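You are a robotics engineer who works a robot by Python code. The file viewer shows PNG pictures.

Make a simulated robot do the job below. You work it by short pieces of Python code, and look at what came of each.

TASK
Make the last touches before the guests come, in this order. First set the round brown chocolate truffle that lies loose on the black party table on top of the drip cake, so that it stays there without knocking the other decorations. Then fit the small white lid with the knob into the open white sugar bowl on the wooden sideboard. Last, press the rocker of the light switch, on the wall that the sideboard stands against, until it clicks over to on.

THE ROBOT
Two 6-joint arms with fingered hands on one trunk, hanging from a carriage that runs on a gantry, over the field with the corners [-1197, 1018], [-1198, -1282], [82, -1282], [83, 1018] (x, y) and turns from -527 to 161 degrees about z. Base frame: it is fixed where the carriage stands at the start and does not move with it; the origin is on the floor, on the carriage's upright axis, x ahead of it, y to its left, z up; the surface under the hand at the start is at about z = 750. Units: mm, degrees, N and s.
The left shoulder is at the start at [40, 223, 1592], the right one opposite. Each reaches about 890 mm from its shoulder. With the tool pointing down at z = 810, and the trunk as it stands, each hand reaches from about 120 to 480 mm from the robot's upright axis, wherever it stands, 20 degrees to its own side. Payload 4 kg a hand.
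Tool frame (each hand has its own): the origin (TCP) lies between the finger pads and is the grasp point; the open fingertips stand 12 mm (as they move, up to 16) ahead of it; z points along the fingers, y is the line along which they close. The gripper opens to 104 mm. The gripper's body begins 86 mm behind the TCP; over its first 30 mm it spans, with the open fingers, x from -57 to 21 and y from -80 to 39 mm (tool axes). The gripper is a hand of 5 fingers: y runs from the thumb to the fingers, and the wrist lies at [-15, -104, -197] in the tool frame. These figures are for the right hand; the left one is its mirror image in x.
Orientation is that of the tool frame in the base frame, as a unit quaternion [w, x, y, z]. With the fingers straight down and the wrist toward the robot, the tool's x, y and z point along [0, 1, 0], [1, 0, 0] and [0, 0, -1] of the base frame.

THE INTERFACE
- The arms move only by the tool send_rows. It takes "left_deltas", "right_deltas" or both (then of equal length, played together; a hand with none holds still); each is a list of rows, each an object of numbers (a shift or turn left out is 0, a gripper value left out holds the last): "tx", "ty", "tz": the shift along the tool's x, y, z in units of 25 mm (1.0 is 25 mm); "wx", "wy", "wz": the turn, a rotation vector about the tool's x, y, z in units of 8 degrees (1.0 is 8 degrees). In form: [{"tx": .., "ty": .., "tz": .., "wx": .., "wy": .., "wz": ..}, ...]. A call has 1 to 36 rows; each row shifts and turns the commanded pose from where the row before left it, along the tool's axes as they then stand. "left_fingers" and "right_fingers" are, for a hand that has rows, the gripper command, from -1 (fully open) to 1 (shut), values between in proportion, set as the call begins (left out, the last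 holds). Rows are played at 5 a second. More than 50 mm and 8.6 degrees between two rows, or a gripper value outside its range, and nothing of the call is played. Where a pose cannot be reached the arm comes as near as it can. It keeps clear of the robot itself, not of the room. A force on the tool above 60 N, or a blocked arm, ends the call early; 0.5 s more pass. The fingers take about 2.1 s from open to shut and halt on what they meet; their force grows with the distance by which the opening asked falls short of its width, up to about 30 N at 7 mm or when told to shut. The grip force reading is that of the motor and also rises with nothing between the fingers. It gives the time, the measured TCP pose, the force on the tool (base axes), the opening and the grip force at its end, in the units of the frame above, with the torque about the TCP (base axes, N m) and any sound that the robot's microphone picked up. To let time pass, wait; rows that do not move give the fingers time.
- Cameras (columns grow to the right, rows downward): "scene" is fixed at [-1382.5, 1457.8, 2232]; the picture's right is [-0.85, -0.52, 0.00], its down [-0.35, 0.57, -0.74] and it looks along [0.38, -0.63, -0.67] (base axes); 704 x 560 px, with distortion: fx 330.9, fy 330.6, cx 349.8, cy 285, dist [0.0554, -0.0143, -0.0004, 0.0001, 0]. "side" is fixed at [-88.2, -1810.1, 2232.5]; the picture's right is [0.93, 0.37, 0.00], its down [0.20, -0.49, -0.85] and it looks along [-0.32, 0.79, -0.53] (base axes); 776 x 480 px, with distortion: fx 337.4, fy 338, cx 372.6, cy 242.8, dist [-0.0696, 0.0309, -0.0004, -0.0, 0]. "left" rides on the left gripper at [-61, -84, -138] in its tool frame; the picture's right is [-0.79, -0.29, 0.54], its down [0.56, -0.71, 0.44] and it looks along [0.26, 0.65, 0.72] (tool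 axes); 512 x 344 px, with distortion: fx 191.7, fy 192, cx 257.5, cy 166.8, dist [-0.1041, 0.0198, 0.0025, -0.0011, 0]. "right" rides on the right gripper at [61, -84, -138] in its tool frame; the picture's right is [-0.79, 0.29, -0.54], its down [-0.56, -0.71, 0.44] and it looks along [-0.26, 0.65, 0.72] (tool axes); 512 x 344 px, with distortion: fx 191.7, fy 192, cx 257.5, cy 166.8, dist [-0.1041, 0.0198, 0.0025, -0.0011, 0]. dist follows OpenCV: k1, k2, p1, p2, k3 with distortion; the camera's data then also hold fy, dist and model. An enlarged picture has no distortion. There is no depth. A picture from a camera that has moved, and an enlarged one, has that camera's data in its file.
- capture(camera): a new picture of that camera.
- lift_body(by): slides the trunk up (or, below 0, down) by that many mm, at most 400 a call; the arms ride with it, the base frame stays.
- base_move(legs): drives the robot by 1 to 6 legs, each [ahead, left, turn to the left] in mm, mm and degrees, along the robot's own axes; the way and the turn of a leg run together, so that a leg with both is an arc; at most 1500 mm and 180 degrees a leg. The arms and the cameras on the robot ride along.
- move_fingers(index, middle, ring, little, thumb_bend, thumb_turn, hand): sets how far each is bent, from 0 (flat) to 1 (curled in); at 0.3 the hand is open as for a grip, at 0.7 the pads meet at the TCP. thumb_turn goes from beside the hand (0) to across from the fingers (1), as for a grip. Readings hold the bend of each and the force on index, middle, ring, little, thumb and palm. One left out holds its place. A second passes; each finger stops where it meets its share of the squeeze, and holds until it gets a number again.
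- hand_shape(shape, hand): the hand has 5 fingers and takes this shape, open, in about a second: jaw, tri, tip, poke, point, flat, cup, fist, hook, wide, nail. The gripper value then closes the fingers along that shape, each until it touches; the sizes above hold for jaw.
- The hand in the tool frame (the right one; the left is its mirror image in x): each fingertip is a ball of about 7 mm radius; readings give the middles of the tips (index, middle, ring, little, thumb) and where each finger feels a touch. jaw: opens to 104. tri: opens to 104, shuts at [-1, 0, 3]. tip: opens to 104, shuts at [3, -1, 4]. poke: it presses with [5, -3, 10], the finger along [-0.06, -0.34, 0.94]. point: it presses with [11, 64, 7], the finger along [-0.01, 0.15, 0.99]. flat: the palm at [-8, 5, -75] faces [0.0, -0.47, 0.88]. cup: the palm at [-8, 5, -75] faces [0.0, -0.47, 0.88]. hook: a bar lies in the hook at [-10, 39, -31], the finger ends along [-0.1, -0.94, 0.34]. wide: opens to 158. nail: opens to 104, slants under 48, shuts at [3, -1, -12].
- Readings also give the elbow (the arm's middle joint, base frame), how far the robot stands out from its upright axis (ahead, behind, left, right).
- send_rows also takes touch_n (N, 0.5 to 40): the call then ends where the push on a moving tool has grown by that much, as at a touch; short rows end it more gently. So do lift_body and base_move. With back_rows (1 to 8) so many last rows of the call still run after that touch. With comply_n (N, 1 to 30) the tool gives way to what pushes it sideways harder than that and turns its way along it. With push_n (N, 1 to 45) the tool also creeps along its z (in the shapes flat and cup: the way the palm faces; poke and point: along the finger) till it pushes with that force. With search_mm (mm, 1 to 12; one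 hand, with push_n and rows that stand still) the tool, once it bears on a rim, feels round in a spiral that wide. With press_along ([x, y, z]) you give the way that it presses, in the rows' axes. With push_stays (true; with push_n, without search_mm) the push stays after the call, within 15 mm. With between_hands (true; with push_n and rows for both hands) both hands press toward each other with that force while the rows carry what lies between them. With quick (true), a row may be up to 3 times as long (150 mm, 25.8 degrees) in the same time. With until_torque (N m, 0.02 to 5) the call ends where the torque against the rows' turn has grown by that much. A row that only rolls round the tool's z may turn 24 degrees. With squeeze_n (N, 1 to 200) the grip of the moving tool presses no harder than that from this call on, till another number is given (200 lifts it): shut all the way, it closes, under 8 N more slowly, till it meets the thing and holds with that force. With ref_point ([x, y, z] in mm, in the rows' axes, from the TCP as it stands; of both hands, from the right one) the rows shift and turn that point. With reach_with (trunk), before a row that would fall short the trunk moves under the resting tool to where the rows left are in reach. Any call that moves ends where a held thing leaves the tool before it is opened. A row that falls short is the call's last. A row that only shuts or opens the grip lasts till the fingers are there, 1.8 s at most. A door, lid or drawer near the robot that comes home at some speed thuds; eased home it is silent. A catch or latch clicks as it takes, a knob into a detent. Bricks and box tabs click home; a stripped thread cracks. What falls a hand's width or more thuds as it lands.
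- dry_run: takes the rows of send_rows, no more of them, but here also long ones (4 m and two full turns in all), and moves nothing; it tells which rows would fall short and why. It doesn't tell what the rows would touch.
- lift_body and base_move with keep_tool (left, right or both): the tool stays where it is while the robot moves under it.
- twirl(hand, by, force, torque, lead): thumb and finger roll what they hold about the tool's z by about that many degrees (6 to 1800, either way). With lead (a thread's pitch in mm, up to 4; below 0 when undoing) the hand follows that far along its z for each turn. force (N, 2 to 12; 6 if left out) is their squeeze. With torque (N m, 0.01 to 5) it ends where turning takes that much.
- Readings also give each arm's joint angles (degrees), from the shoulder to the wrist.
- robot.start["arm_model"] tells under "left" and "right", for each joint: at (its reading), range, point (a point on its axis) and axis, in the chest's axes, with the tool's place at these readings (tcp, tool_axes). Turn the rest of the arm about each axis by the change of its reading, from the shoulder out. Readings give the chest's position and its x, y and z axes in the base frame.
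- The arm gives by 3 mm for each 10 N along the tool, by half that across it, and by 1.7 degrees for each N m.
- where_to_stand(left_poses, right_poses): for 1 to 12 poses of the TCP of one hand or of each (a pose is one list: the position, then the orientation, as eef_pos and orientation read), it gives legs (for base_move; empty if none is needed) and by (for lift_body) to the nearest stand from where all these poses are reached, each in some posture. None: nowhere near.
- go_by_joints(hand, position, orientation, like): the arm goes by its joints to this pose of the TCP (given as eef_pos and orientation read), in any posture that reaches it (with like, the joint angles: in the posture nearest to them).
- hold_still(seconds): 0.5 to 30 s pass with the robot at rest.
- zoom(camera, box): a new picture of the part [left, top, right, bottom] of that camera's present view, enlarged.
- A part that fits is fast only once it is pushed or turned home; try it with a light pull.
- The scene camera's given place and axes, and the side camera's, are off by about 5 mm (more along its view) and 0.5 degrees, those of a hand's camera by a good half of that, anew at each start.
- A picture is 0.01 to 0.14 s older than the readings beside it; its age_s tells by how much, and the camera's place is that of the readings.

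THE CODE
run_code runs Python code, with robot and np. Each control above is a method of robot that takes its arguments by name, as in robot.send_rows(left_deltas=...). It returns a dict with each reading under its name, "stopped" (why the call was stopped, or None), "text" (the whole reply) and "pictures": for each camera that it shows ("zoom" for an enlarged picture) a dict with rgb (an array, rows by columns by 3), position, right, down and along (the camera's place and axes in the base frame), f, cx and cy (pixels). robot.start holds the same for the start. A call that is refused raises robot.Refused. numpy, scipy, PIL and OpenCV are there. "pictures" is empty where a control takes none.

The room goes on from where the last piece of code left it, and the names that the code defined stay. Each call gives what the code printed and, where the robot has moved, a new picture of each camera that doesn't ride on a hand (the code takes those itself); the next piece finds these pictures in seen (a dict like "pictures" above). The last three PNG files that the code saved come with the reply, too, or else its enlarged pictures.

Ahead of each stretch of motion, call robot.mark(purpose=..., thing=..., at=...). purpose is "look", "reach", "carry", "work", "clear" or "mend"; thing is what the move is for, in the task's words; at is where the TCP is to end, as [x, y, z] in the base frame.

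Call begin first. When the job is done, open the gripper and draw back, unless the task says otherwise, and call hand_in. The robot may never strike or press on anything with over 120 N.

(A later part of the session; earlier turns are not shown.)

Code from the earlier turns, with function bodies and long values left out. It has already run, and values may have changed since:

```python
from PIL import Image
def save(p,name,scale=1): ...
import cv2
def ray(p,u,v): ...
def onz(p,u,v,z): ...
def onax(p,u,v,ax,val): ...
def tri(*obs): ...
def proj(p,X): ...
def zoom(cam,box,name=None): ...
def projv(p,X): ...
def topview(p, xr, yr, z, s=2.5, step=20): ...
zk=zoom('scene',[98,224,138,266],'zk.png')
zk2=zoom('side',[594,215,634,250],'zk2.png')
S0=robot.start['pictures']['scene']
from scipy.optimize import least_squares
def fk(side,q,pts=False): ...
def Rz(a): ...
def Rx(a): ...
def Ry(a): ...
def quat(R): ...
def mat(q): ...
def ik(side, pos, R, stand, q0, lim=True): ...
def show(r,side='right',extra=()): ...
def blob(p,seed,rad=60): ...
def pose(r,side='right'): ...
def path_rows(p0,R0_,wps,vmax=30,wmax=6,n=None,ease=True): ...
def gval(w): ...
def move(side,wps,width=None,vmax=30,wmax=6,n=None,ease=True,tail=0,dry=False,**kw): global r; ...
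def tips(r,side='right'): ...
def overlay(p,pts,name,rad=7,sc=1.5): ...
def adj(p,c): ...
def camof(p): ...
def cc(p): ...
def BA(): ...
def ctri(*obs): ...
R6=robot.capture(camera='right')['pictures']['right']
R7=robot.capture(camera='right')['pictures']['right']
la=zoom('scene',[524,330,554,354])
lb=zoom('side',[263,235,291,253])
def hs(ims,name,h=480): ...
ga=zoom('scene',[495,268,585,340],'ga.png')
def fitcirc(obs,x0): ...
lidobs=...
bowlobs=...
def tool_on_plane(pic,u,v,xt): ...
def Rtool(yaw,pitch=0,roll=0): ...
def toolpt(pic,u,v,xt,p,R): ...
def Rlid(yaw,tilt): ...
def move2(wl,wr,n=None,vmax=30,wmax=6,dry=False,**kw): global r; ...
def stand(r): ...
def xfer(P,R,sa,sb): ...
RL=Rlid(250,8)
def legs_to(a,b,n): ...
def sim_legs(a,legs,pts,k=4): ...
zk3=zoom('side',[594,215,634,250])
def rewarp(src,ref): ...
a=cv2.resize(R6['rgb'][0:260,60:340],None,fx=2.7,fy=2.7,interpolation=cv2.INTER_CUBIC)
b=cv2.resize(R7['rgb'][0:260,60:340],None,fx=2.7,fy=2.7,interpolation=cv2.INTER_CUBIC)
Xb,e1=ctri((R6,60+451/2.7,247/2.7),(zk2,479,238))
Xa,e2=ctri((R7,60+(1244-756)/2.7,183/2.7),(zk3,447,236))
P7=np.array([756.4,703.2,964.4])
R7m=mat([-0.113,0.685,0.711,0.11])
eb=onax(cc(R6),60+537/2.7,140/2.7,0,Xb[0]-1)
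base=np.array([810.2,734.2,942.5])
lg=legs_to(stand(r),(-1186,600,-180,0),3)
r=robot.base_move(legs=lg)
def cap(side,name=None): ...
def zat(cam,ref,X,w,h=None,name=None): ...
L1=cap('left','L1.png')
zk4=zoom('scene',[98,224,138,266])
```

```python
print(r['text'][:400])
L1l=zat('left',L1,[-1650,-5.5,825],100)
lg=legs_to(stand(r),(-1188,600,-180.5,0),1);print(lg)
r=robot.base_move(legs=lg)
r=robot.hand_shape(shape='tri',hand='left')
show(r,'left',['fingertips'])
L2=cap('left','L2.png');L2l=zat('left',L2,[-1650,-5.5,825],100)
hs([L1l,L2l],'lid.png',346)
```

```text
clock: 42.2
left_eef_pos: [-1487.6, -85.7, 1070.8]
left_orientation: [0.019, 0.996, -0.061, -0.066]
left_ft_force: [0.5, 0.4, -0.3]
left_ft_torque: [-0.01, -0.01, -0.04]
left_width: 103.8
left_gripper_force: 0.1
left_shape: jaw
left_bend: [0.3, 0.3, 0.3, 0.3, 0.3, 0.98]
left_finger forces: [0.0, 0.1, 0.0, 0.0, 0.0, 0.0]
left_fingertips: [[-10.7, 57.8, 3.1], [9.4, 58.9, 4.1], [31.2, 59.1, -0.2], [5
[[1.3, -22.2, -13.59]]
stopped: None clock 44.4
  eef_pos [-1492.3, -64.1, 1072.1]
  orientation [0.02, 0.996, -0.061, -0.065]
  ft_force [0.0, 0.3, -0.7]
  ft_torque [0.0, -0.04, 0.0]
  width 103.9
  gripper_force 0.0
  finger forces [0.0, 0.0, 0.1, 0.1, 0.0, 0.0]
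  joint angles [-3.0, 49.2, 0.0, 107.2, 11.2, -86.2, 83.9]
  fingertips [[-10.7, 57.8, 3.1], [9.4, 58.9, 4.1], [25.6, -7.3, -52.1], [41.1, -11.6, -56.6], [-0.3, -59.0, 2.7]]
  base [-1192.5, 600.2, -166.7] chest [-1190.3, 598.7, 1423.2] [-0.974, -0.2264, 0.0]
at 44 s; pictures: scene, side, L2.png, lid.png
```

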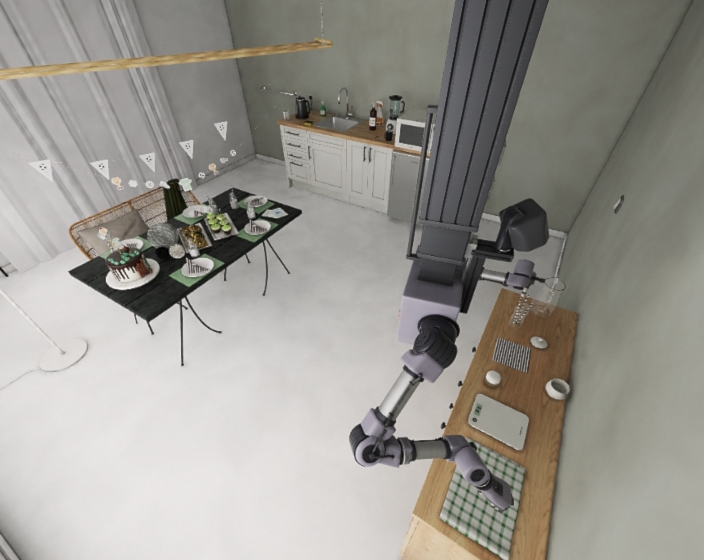

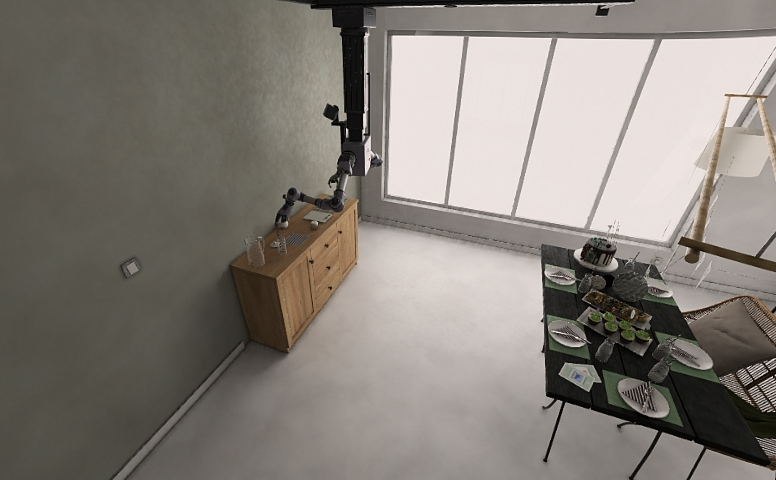

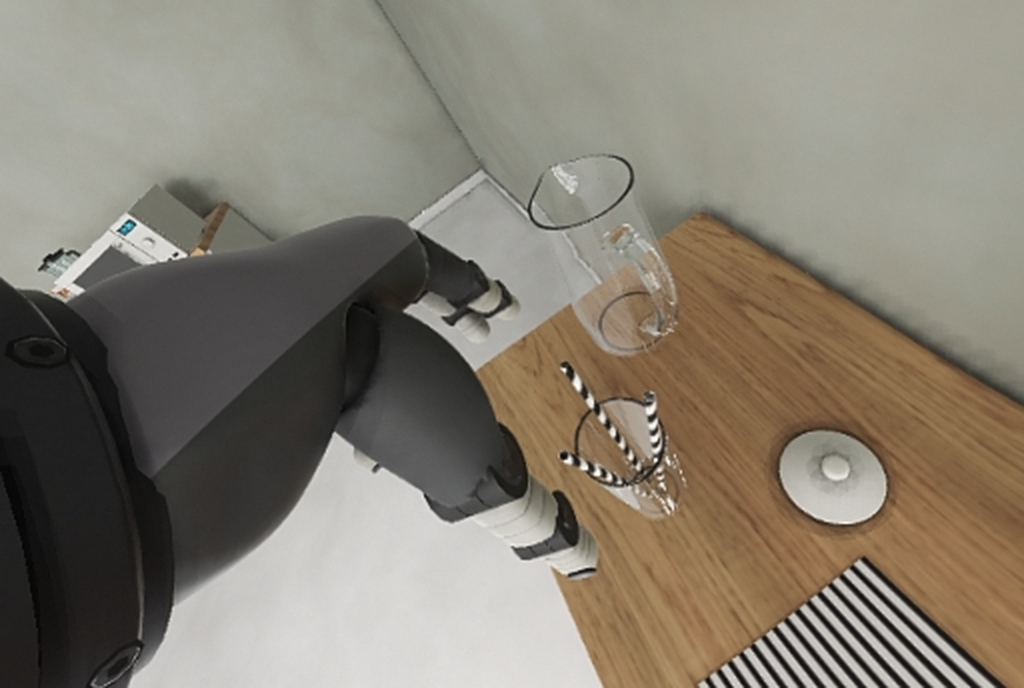

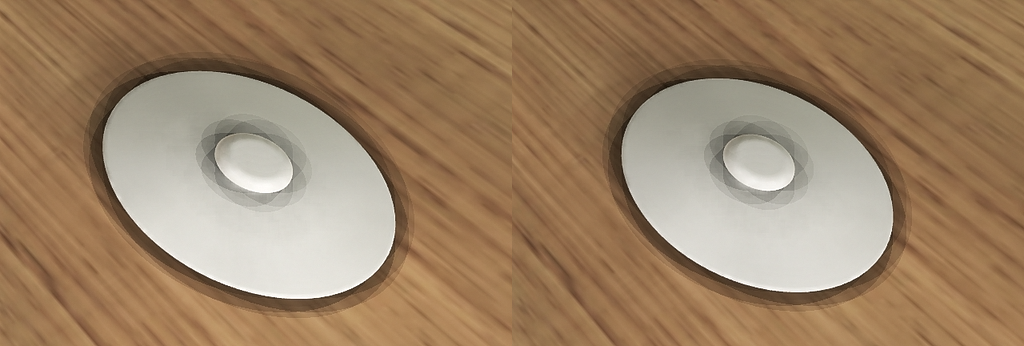

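```python
print(r['text'][:200]); now=stand(r);print(now);qL=r['left_joint angles']
for dy in (0,100,170,270):
    st=(now[0],now[1]+dy,now[2],now[3]);print(st)
    for P,Rr in ([((-1650,-5,838),Rlid(250,8)),((-1650,-5,930),Rlid(250,8))] if dy==0 else [])+[((-1757,267,940),Rlid(250,8)),((-1757,267,895),Rlid(250,8))]:
        print('  ',P,*ik('left',P,Rr,st,[10,10,0,80,-30,-60,70]))
lidobs2=lidobs+[(L1l,[(103,148),(130,90),(195,71),(290,102),(365,160),(395,230),(372,280),(305,298),(215,277),(135,215)]),(L2l,[(622-512,160),(650-512,100),(722-512,78),(810-512,107),(870-512,155),(893-512,218),(870-512,270),(800-512,291),(710-512,268),(645-512,215)])]
print(fitcirc(lidobs2,[-1650,-6,815,38]))
print(ctri((la,375,245),(lb,1051-704,214),(L1l,254,163),(L2l,758-512,163)))
print('straw',ctri((ga,305,263),(lb,1097-704,8),(L2,650/2,395/2)))
```

```text
clock: 44.4
left_eef_pos: [-1492.3, -64.1, 1072.1]
left_orientation: [0.02, 0.996, -0.061, -0.065]
left_ft_force: [0.0, 0.3, -0.7]
left_ft_torque: [0.0, -0.04, 0.0]
left_width: 103.9
left_gripper_forc
(-1190.3, 598.7, -166.9143367127695, 1423.2)
(-1190.3, 598.7, -166.9143367127695, 1423.2)
   (-1650, -5, 838) [ 26.3  13.1   0.   40.2 -24.8 -39.8  72. ] 0.0 [-1332.    256.5  1136.1]
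   (-1650, -5, 930) [ 21.3  15.6   0.   66.3 -15.3 -59.6  61.9] 0.0 [-1302.3   248.5  1125.4]
   (-1757, 267, 940) [ 27.6 -16.3   0.   56.9 -50.8 -65.5  77.8] 0.0 [-1375.7   425.6  1144.4]
   (-1757, 267, 895) [ 28.6 -14.7   0.   46.6 -53.  -59.3  85.5] 0.0 [-1379.9   415.5  1145.6]
(-1190.3, 698.7, -166.9143367127695, 1423.2)
   (-1757, 267, 940) [ 31.2  -5.8   0.   54.4 -39.6 -62.5  72.8] 0.0 [-1384.5   460.2  1146. ]
   (-1757, 267, 895) [ 32.5  -5.1   0.   43.2 -42.8 -54.8  80.1] 0.0 [-1390.1   454.6  1150.5]
(-1190.3, 768.7, -166.9143367127695, 1423.2)
   (-1757, 267, 940) [ 35.2   1.2   0.   48.1 -32.8 -58.2  70.4] 0.0 [-1394.6   484.8  1159.7]
   (-1757, 267, 895) [ 37.6   1.4   0.   34.6 -37.4 -49.   78.1] 0.0 [-1404.9   481.3  1169.3]
(-1190.3, 868.7, -166.9143367127695, 1423.2)
   (-1757, 267, 940) [ 47.    9.9   0.   25.3 -27.8 -44.8  69.1] 0.0 [-1426.9   524.1  1214. ]
   (-1757, 267, 895) [ 52.6  10.    0.    3.3 -41.4 -29.6  84.8] 10.7 [-1445.4   518.8  1241.7]
(array([-1648.5,    -5.7,   814.9,    38.8]), array([-0.4, -0.5, -0.7, -0.8,  1.7,  2.2,  2.1, -0.7,  0.2,  2.6,  3.3,
        0.4,  0.1,  2.3,  0.8,  0.8,  0. , -4. , -3. , -1.1,  0. , -0.4,
       -0.7, -0.8,  0.8, -0.2, -0.1, -2.2, -1.2, -0.9, -0.2, -0.2,  0. ,
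        0.6]))
(array([-1649. ,    -6.1,   836.2]), [1.1, 1.5, 0.9, 1.4])
straw (array([-1547.6,   -64.2,  1014.3]), [0.8, 0.8, 0.4])
at 44 s; pictures: none, as the robot has not moved
```

```python
K=np.array([-1649,-6,835.5])
wp=[((-1600,-22,1062),RL),((-1643,-7,985),RL),(K+[3,0,42],RL)]
move('left',wp,dry=True)
move('left',wp,width=44,vmax=28)
show(r,'left',['fingertips'])
L3=cap('left');L3l=zat('left',L3,K+[0,0,8],130,110)
S12=zat('scene',S0,K+[0,0,15],36);SD0=robot.start['pictures']['side'];D12=zat('side',SD0,K+[0,0,15],30)
tpl=tips(r,'left');pts=[tpl[0],tpl[1],tpl[4],K]
for p_,n in [(L3l,'o1.png'),(S12,'o2.png'),(D12,'o3.png')]: overlay(cc(p_),pts,n,[7,7,7,10])
```

```text
13 rows every row is in reach
left fingertips at the last pose, as now bent (base frame): [[-1677.0, -57.0, 878.0], [-1658.0, -65.0, 874.0], [-1613.0, -8.0, 925.0], [-1596.0, -11.0, 927.0], [-1627.0, 49.0, 872.0]]
stopped: None clock 47.6
  eef_pos [-1646.9, -5.9, 876.4]
  orientation [0.012, 0.982, -0.173, -0.07]
  ft_force [0.1, 0.7, -0.1]
  ft_torque [-0.02, 0.03, 0.02]
  width 44.0
  gripper_force 0.1
  finger forces [0.1, 0.0, 0.1, 0.0, 0.1, 0.0]
  joint angles [22.6, 14.4, 0.0, 53.9, -19.2, -48.9, 66.4]
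  fingertips [[-7.8, 28.4, 2.8], [9.7, 29.3, 3.8], [25.7, -7.0, -54.4], [42.2, -9.9, -62.1], [-0.3, -29.3, 3.0]]
  base [-1192.5, 600.2, -166.7] chest [-1190.3, 598.7, 1423.2] [-0.974, -0.2264, -0.0001]
at 48 s; pictures: scene, side, o1.png, o2.png, o3.png
```

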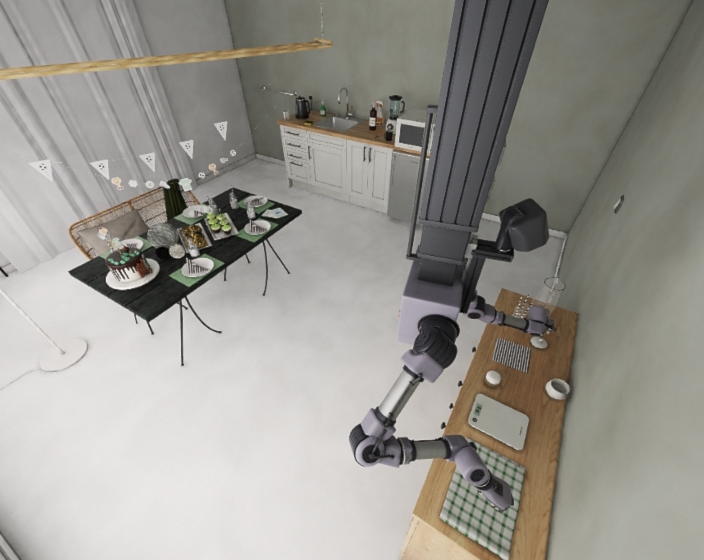

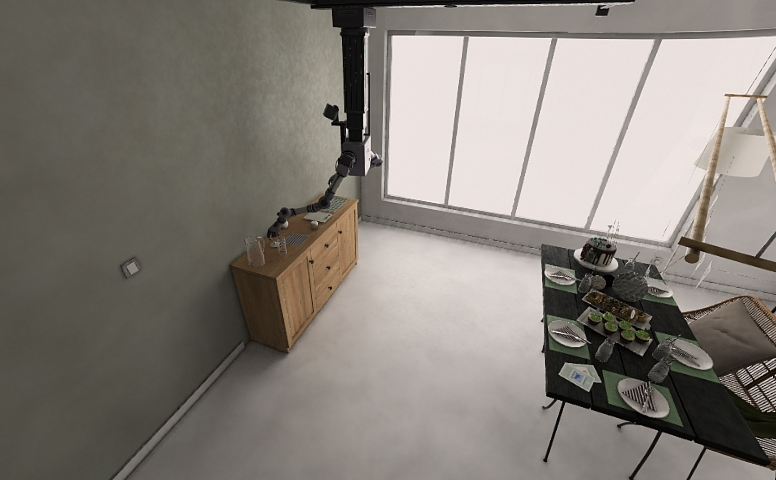

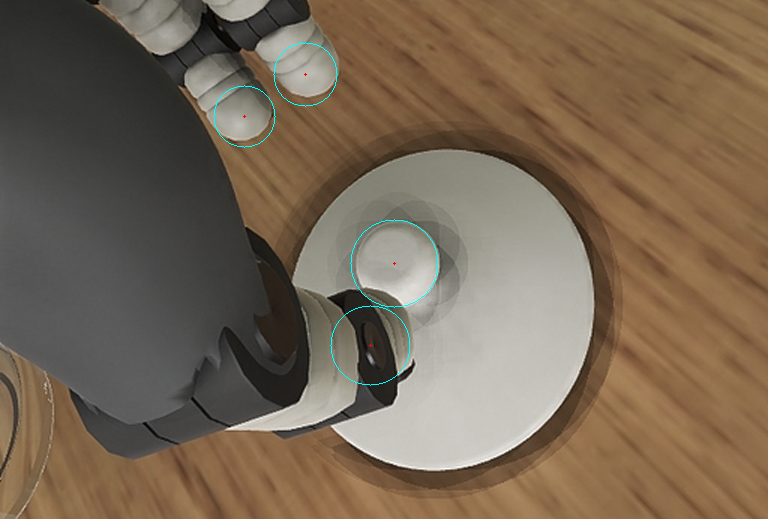

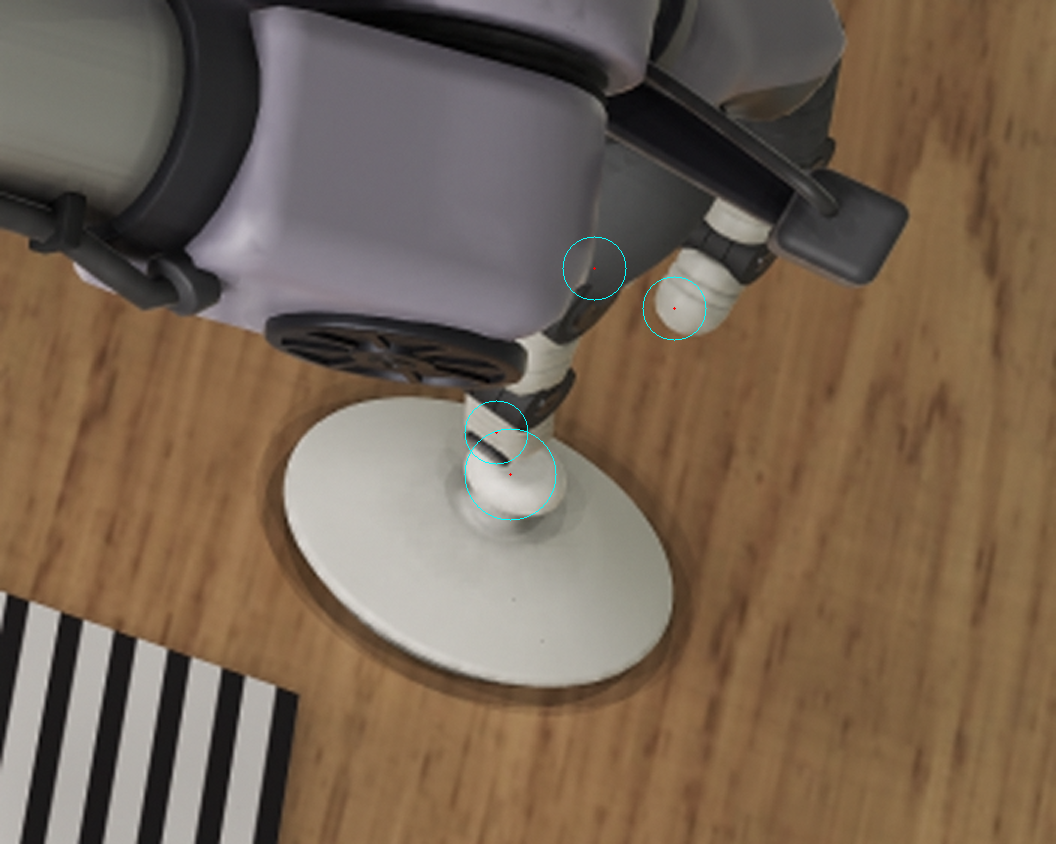

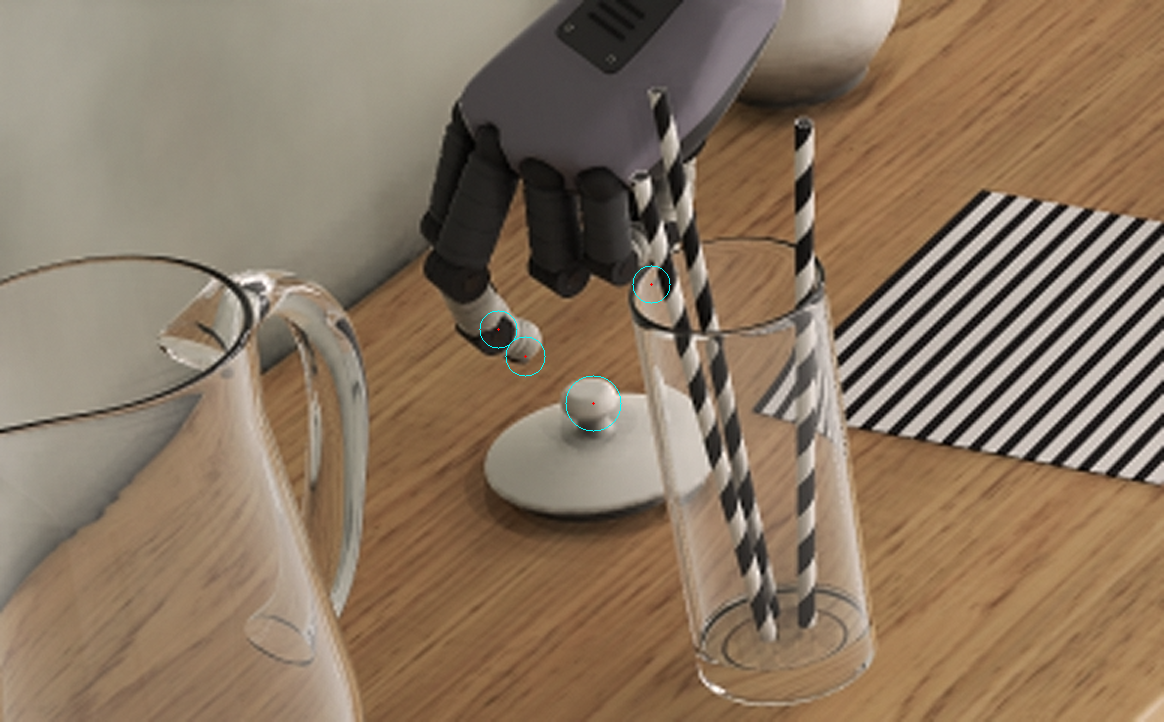

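```python
Kg=np.array([-1648.3,-5.8,833.3]);Pl=Kg-RL@np.array([1,0,3.6]);print(Pl)
move('left',[(Pl,RL)],vmax=14)
show(r,'left')
r=robot.send_rows(left_deltas=[{'tx':0.0}],left_fingers=1,squeeze_n=8)
show(r,'left',['fingertips','touch'])
L4=cap('left');L4l=zat('left',L4,K,150,120,'L4l.png')
S13=zat('scene',S0,K+[0,0,5],30,name='S13.png');D13=zat('side',SD0,K+[0,0,5],24,name='D13.png')
```

```text
[-1648.7    -5.5   837. ]
stopped: None clock 49.0
  eef_pos [-1647.9, -5.7, 837.1]
  orientation [0.012, 0.982, -0.173, -0.07]
  ft_force [0.5, 0.1, 0.0]
  ft_torque [0.03, 0.01, 0.0]
  width 44.0
  gripper_force 0.0
  finger forces [0.0, 0.0, 0.0, 0.1, 0.0, 0.0]
  joint angles [26.3, 13.3, 0.0, 39.9, -24.7, -39.3, 72.2]
  base [-1192.5, 600.2, -166.7] chest [-1190.3, 598.7, 1423.2] [-0.974, -0.2264, 0.0]
stopped: None clock 50.9
  eef_pos [-1648.0, -5.9, 837.5]
  orientation [0.012, 0.982, -0.173, -0.07]
  ft_force [-0.3, 0.9, 0.4]
  ft_torque [-0.01, 0.03, -0.01]
  width 13.1
  gripper_force 4.3
  finger forces [1.6, 1.0, 0.0, 0.0, 2.8, 0.0]
  joint angles [26.3, 13.3, 0.0, 40.0, -24.7, -39.4, 72.1]
  fingertips [[-7.2, 12.2, 3.4], [10.3, 12.6, 3.7], [25.8, -6.4, -56.0], [42.2, -9.9, -62.1], [-0.6, -16.9, 3.1]]
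  touch [[-3.4, 7.7, 4.7], [7.6, 7.3, 4.5], None, None, [0.1, -11.1, 3.4]]
  base [-1192.5, 600.2, -166.7] chest [-1190.3, 598.8, 1423.2] [-0.974, -0.2264, 0.0]
at 51 s; pictures: scene, side, L4l.png, S13.png, D13.png
```

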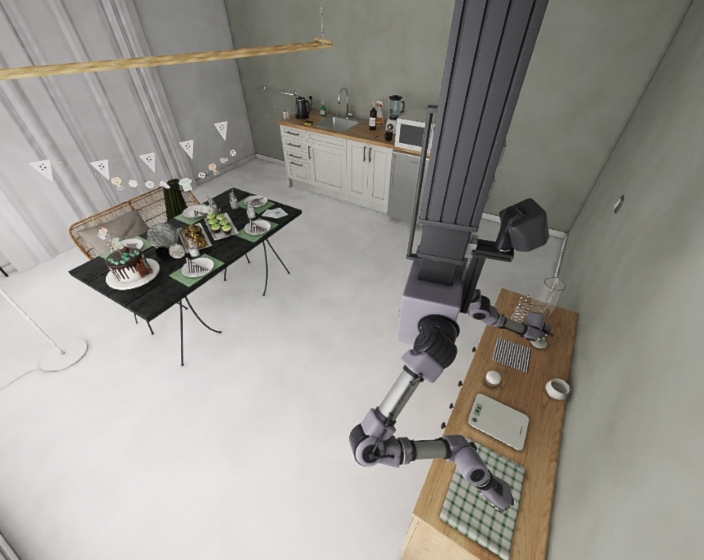

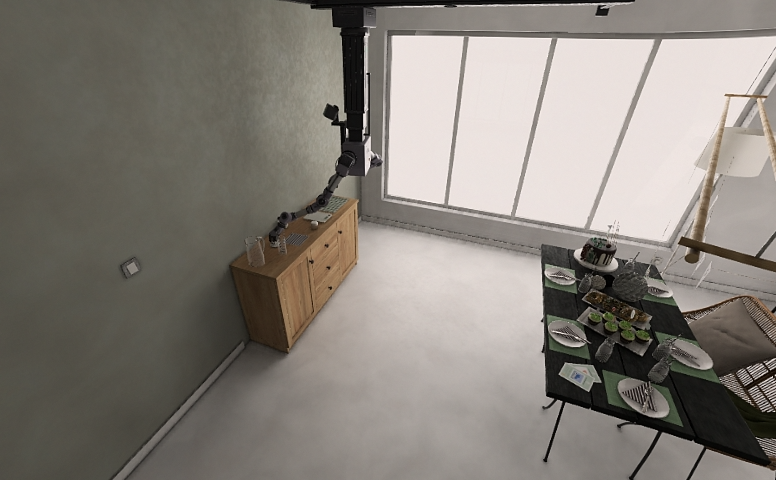

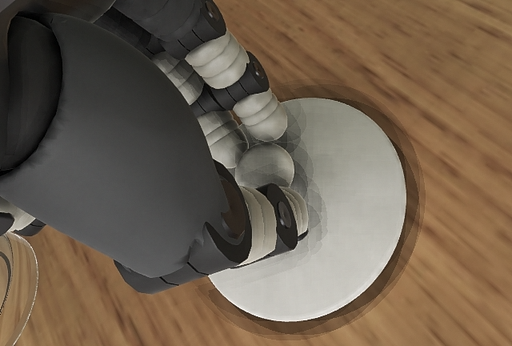

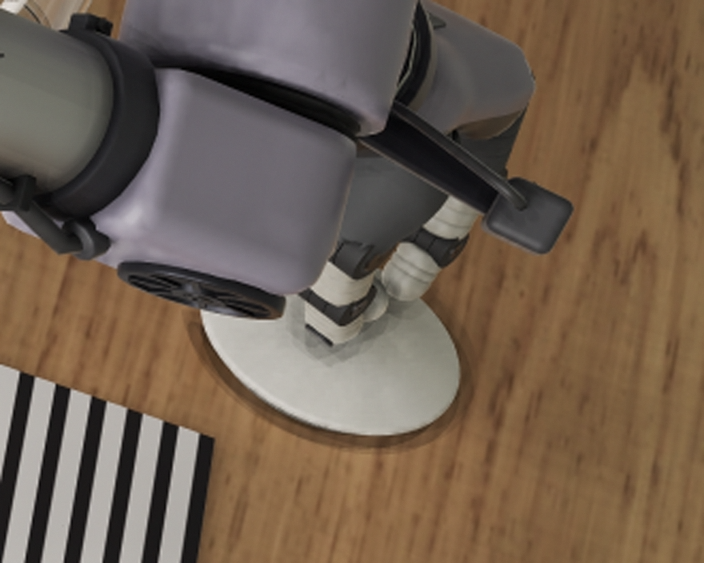

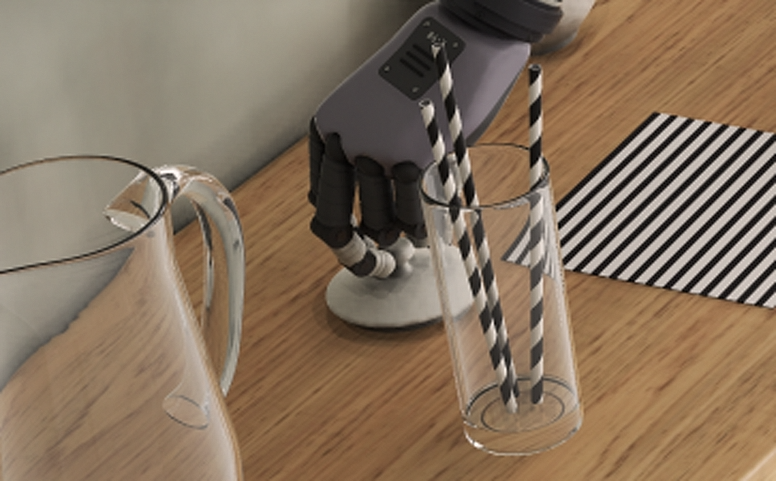

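```python
Pl_meas,Rl_meas=pose(r,'left')
robot.mark(purpose='carry',thing='small white lid',at=[-1756,267,894])
wp=[(Pl_meas+[0,0,25],RL),((-1665,30,915),RL),((-1735,160,935),RL)]
move('left',wp,dry=True,vmax=22)
p,R=pose(r,'left');rows,_=path_rows(p,R,wp,vmax=22)
r=robot.send_rows(left_deltas=rows)
show(r,'left',['fingertips','touch'])
L5=cap('left','L5.png');p,R=pose(r,'left');L5l=zat('left',L5,p+K-Pl_meas,150,120)
hs([L4l,L5l],'lid.png',346)
D14=zat('side',SD0,(p+[-1757,267,860])/2,30,name='D14.png')
```

```text
13 rows every row is in reach
left fingertips at the last pose, as now bent (base frame): [[-1747.0, 151.0, 932.0], [-1731.0, 145.0, 930.0], [-1701.0, 158.0, 986.0], [-1685.0, 155.0, 990.0], [-1730.0, 176.0, 931.0]]
stopped: None clock 53.8
  eef_pos [-1735.6, 159.3, 936.0]
  orientation [0.014, 0.983, -0.174, -0.065]
  ft_force [-0.2, -0.3, -0.7]
  ft_torque [0.02, 0.0, -0.01]
  width 11.5
  gripper_force 7.5
  finger forces [4.4, 3.2, 0.1, 0.0, 7.4, 0.0]
  joint angles [27.7, -4.8, 0.0, 59.6, -38.3, -63.8, 70.6]
  fingertips [[-6.4, 11.6, 3.8], [9.8, 12.4, 3.6], [27.7, -5.2, -65.3], [42.6, -7.0, -71.3], [-0.1, -15.7, 2.5]]
  touch [[-4.2, 7.1, 3.9], [7.6, 6.4, 3.9], None, None, [0.5, -10.3, 3.2]]
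  base [-1192.5, 600.2, -166.7] chest [-1190.3, 598.8, 1423.2] [-0.974, -0.2264, 0.0]
at 54 s; pictures: scene, side, L5.png, lid.png, D14.png
```

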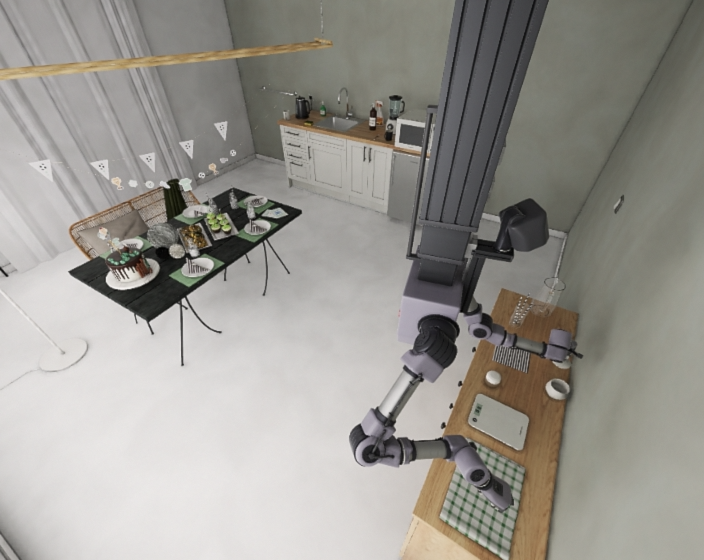

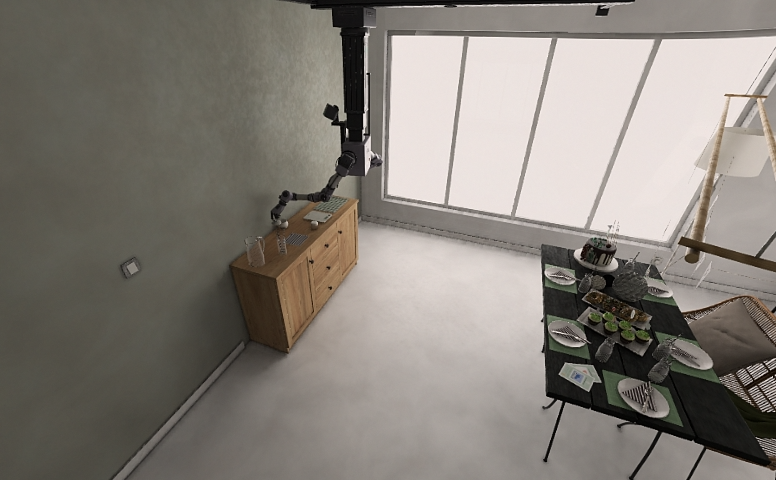

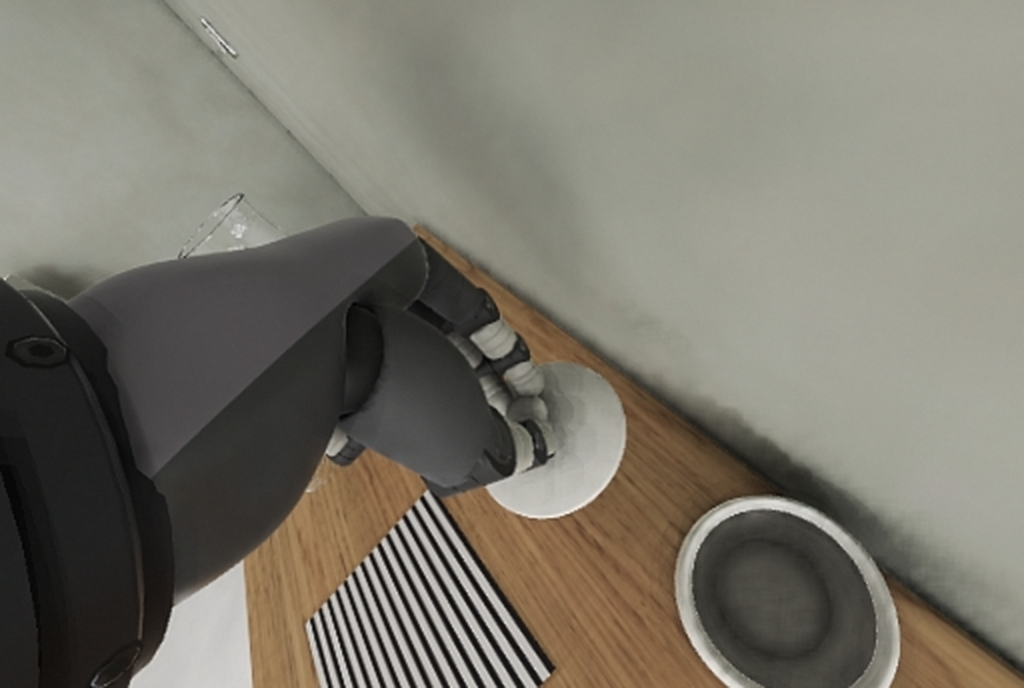

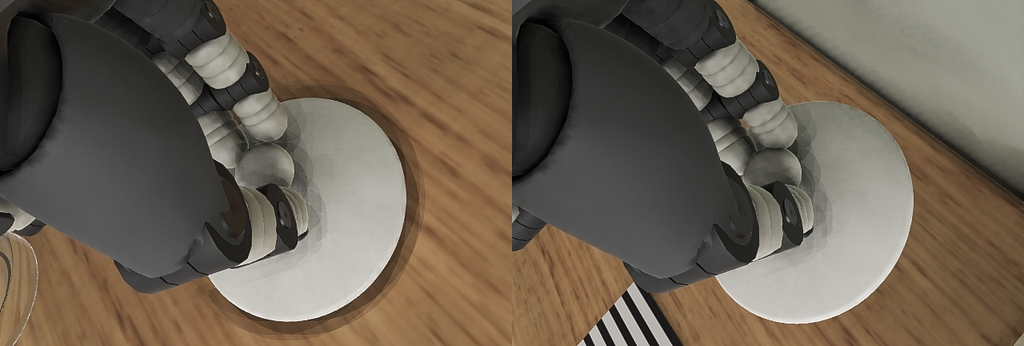

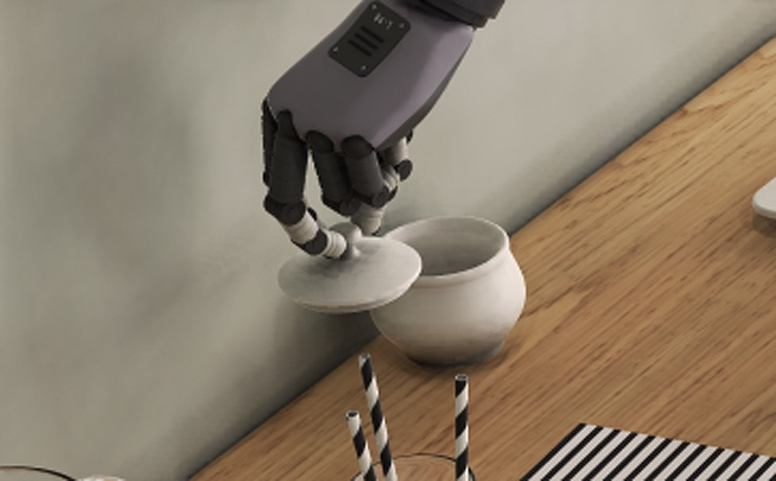

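```python
Bc=np.array([-1757,267,870.])
L5b=zat('left',L5,Bc,150,110)
now=stand(r);d=Rz(now[2]).T@np.array([0,92,0])
r=robot.base_move(legs=[[float(d[0]),float(d[1]),0]])
show(r,'left')
L6=cap('left');p,R=pose(r,'left');L6b=zat('left',L6,(Bc+p+[0,0,-22])/2,170,130)
def circ(c,rad,n=24): return [np.array(c)+rad*np.array([np.cos(a),np.sin(a),0]) for a in np.linspace(0,2*np.pi,n,endpoint=False)]
lid_t=Rl_meas.T@(np.array([-1649,-5.7,815])-Pl_meas);print(lid_t)
overlay(cc(L5b),circ(Bc,39.8),'o1.png',0.3,2)
overlay(cc(L6b),circ(Bc,39.8)+circ(p+R@lid_t,39.2),'o2.png',0.3,2)
D15=zat('side',SD0,(p+Bc)/2,24);overlay(cc(D15),circ(Bc,39.8)+circ(p+R@lid_t,39.2),'o3.png',0.3,1.5)
```

```text
stopped: None clock 55.4
  eef_pos [-1733.5, 248.8, 936.0]
  orientation [0.014, 0.983, -0.174, -0.065]
  ft_force [1.1, 0.3, -1.0]
  ft_torque [0.0, 0.01, 0.0]
  width 11.5
  gripper_force 7.3
  finger forces [4.5, 3.1, 0.0, 0.0, 7.3, 0.1]
  joint angles [27.7, -4.9, 0.0, 59.7, -38.3, -63.7, 70.6]
  base [-1187.6, 690.3, -166.7] chest [-1189.4, 689.7, 1424.0] [-0.9736, -0.2281, 0.0]
[ 2.  -0.9 22.4]
at 55 s; pictures: scene, side, o1.png, o2.png, o3.png
```

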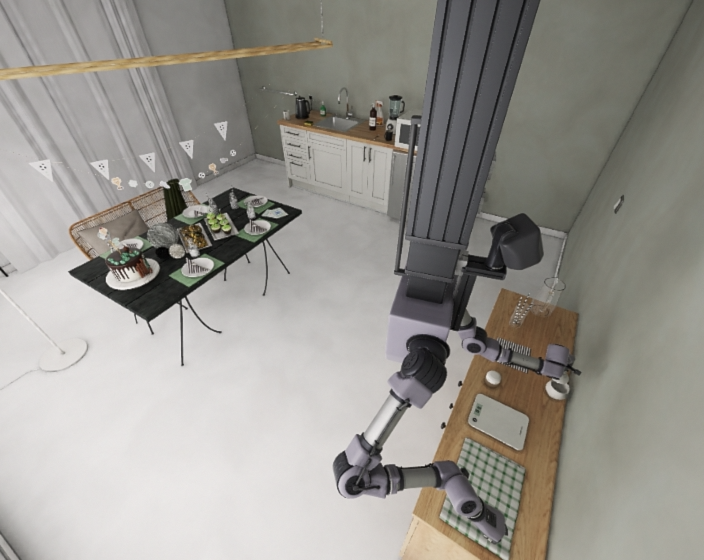

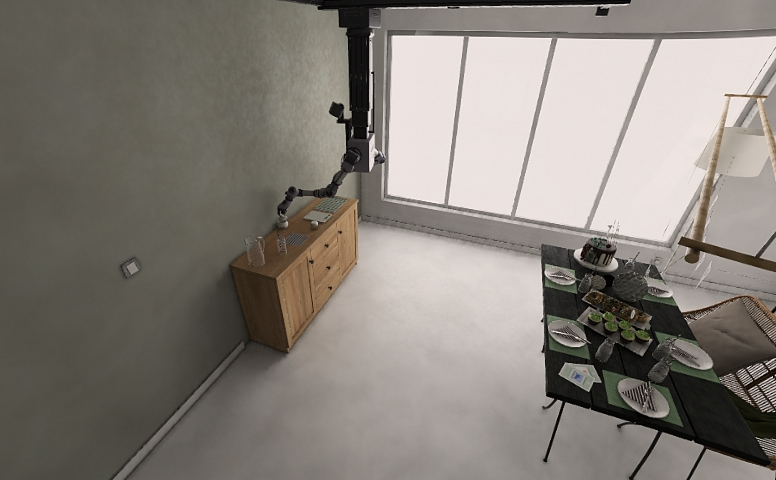

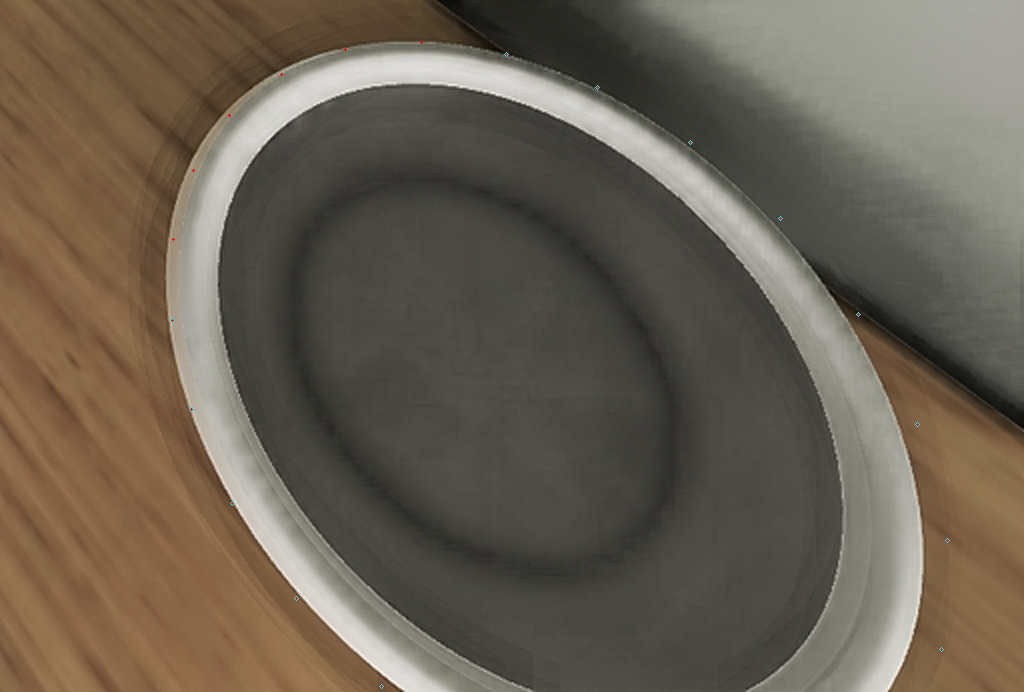

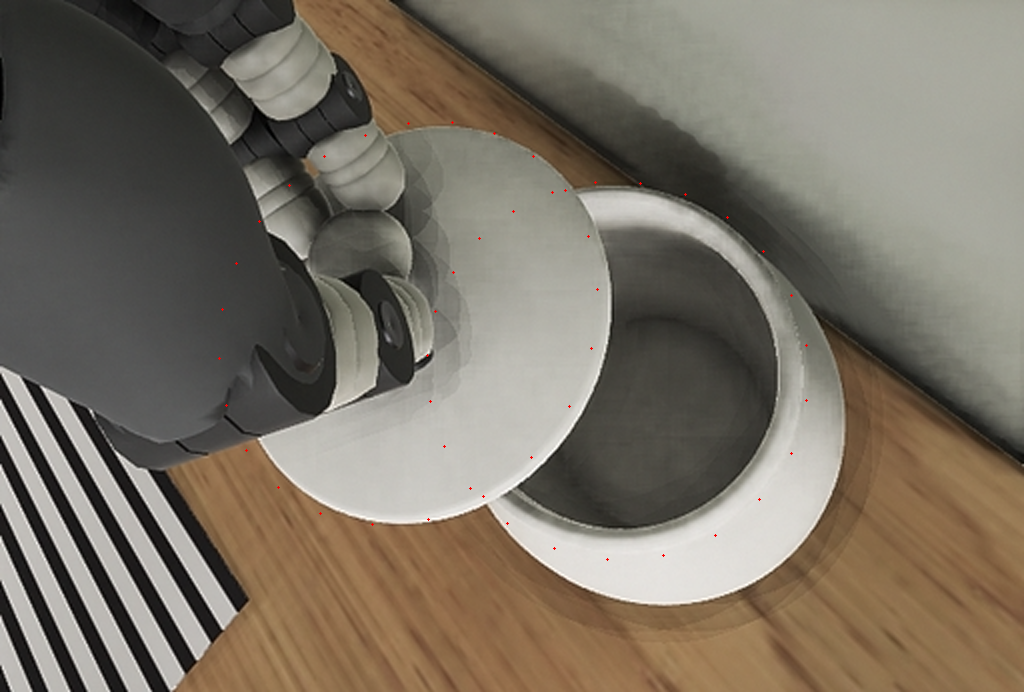

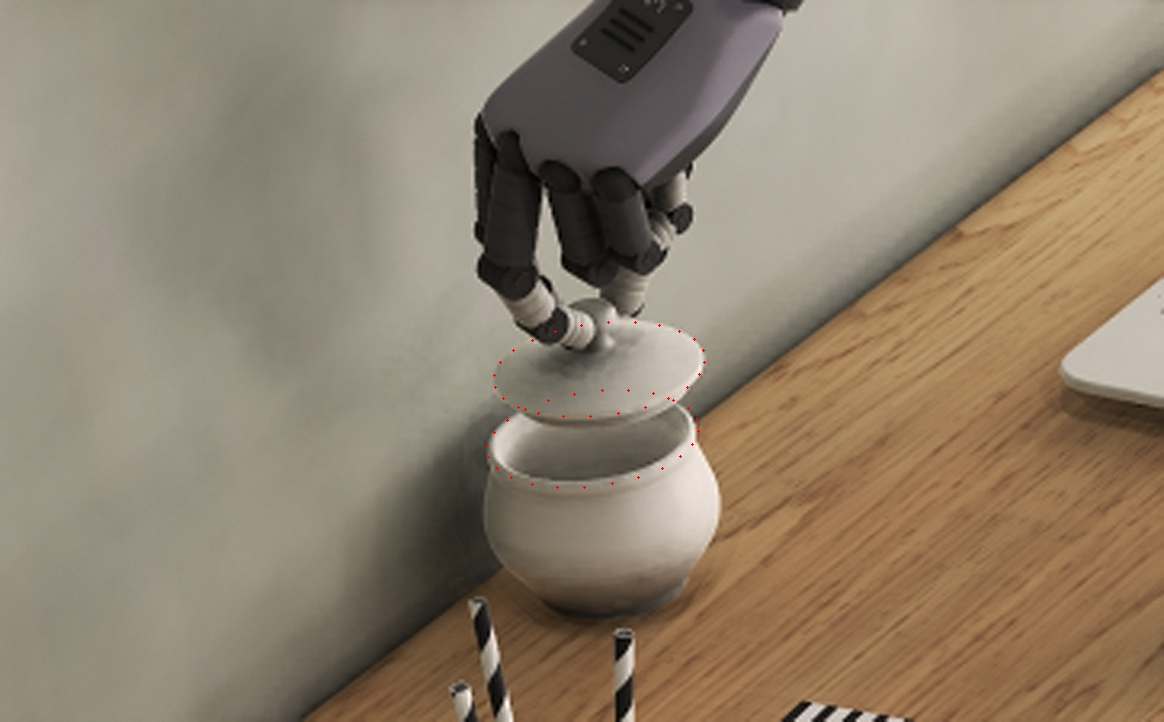

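```python
h=lambda L,s=2:[((u+.5)/s-.5,(v+.5)/s-.5) for u,v in L]
inner=[(L5b,h([(219,285),(246,160),(400,83),(600,139),(760,283),(843,510),(805,650),(450,643),(279,480)])),(L6b,h([(778,370),(742,275),(640,226),(730,486),(630,528),(520,491)]))]
print('inner',fitcirc(inner,[-1757,267,865,33]))
outer=[(L5b,h([(167,280),(190,405),(300,594),(420,41),(600,90),(772,218),(880,385),(924,550),(903,665),(280,72),(200,150)])),(L6b,h([(610,185),(690,200),(765,258),(802,360)]))]
print('outer',fitcirc(outer,[-1757,267,868,39]));print('outer+fixed',fitcirc(outer+bowlobs,[-1757,267,868,39]))
lo=[(L6b,h([(450,126),(530,152),(590,215),(612,305),(590,395),(520,480),(410,523),(320,502),(262,440)])),(D15,h([(494,378),(515,408),(580,419),(660,402),(704,360),(685,329),(640,319)],1.5))]
v,e=fitcirc(lo,[-1733,249,914,39]);print('lid',v,e,'model',p+R@lid_t)
print(fitcirc([(L3l,h([(445,149),(545,190),(594,305),(545,420),(435,470),(345,440),(300,245),(370,170)],1.5))]+lidobs2,[-1650,-6,815,38])[0])
for z in (815,): 
    f=lambda v:[np.hypot(*(onz(cc(L3l),u,w,z)[:2]-v[:2]))-v[2] for u,w in h([(445,149),(545,190),(594,305),(545,420),(435,470),(345,440),(300,245),(370,170)],1.5)]
    print(least_squares(f,[-1650,-6,39]).x)
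```

```text
inner (array([-1757.7,   266.1,   859.9,    34.1]), array([-0.3,  0.8,  0.6,  0.5,  0.6,  0.3,  0.8, -0.6,  0. , -0.4, -0.1,
       -1.9, -0.5, -0.2,  0.4]))
outer (array([-1757.2,   265.9,   867.2,    39.6]), array([ 0.2,  0.1,  0. ,  0. ,  0.3,  0.4, -0.2,  0. , -0.1, -0.2, -0.1,
       -0.3, -0. ,  0.1, -0.3]))
outer+fixed (array([-1756.8,   266.5,   869. ,    39.6]), array([ 0.2, -0.1, -0.6,  0.3,  0.3,  0.1, -0.8, -0.8, -1.1,  0.2,  0.2,
       -0.5, -0.2, -0. , -0.4,  0.2, -0.4, -0.3, -1.7, -0.1, -0.5, -1.4,
        0.3,  0.4,  0.9,  0.2,  1.1,  2.1,  0.9, -0.9, -0.6,  1.2,  1.6]))
lid [-1735.8   250.5   912.5    39.3] [-0.9 -1.2 -0.5 -0.  -0.1 -0.5 -0.7 -1.1 -1.9 -0.3  1.2  1.7  0.5 -0.4
  2.1  2.2] model [-1734.3   248.9   913.5]
[-1648.6    -5.6   814.9    38.8]
[-1649.1    -5.2    38.7]
at 55 s; pictures: none, as the robot has not moved
```

```python
Bc=np.array([-1757,266.3,868.5])
move('left',[((-1751,262,924),RL),((-1755,265,908),RL)],vmax=9)
show(r,'left')
L7=cap('left');p,R=pose(r,'left');L7b=zat('left',L7,(Bc+p+[0,0,-22])/2,170,130)
lidc=p+R@lid_t+[-1.2,1.2,-0.7];print(lidc)
overlay(cc(L7b),circ(Bc,39.6)+circ(lidc,39),'o1.png',0.3,2)
D16=zat('side',SD0,(p+Bc)/2,22);overlay(cc(D16),circ(Bc,39.6)+circ(lidc,39),'o2.png',0.3,1.5)
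S16=zat('scene',S0,p,60,name='S16.png')
```

```text
stopped: None clock 57.2
  eef_pos [-1755.1, 264.5, 907.9]
  orientation [0.01, 0.983, -0.173, -0.068]
  ft_force [0.0, -0.5, -0.2]
  ft_torque [0.01, 0.01, -0.03]
  width 11.4
  gripper_force 8.4
  finger forces [4.5, 2.7, 0.0, 0.0, 6.8, 0.0]
  joint angles [31.7, -6.1, 0.0, 47.0, -42.2, -57.7, 78.0]
  base [-1187.6, 690.7, -166.7] chest [-1189.5, 690.2, 1424.0] [-0.9736, -0.2281, 0.0]
[-1757.2   266.    884.7]
at 57 s; pictures: scene, side, o1.png, o2.png, S16.png
```

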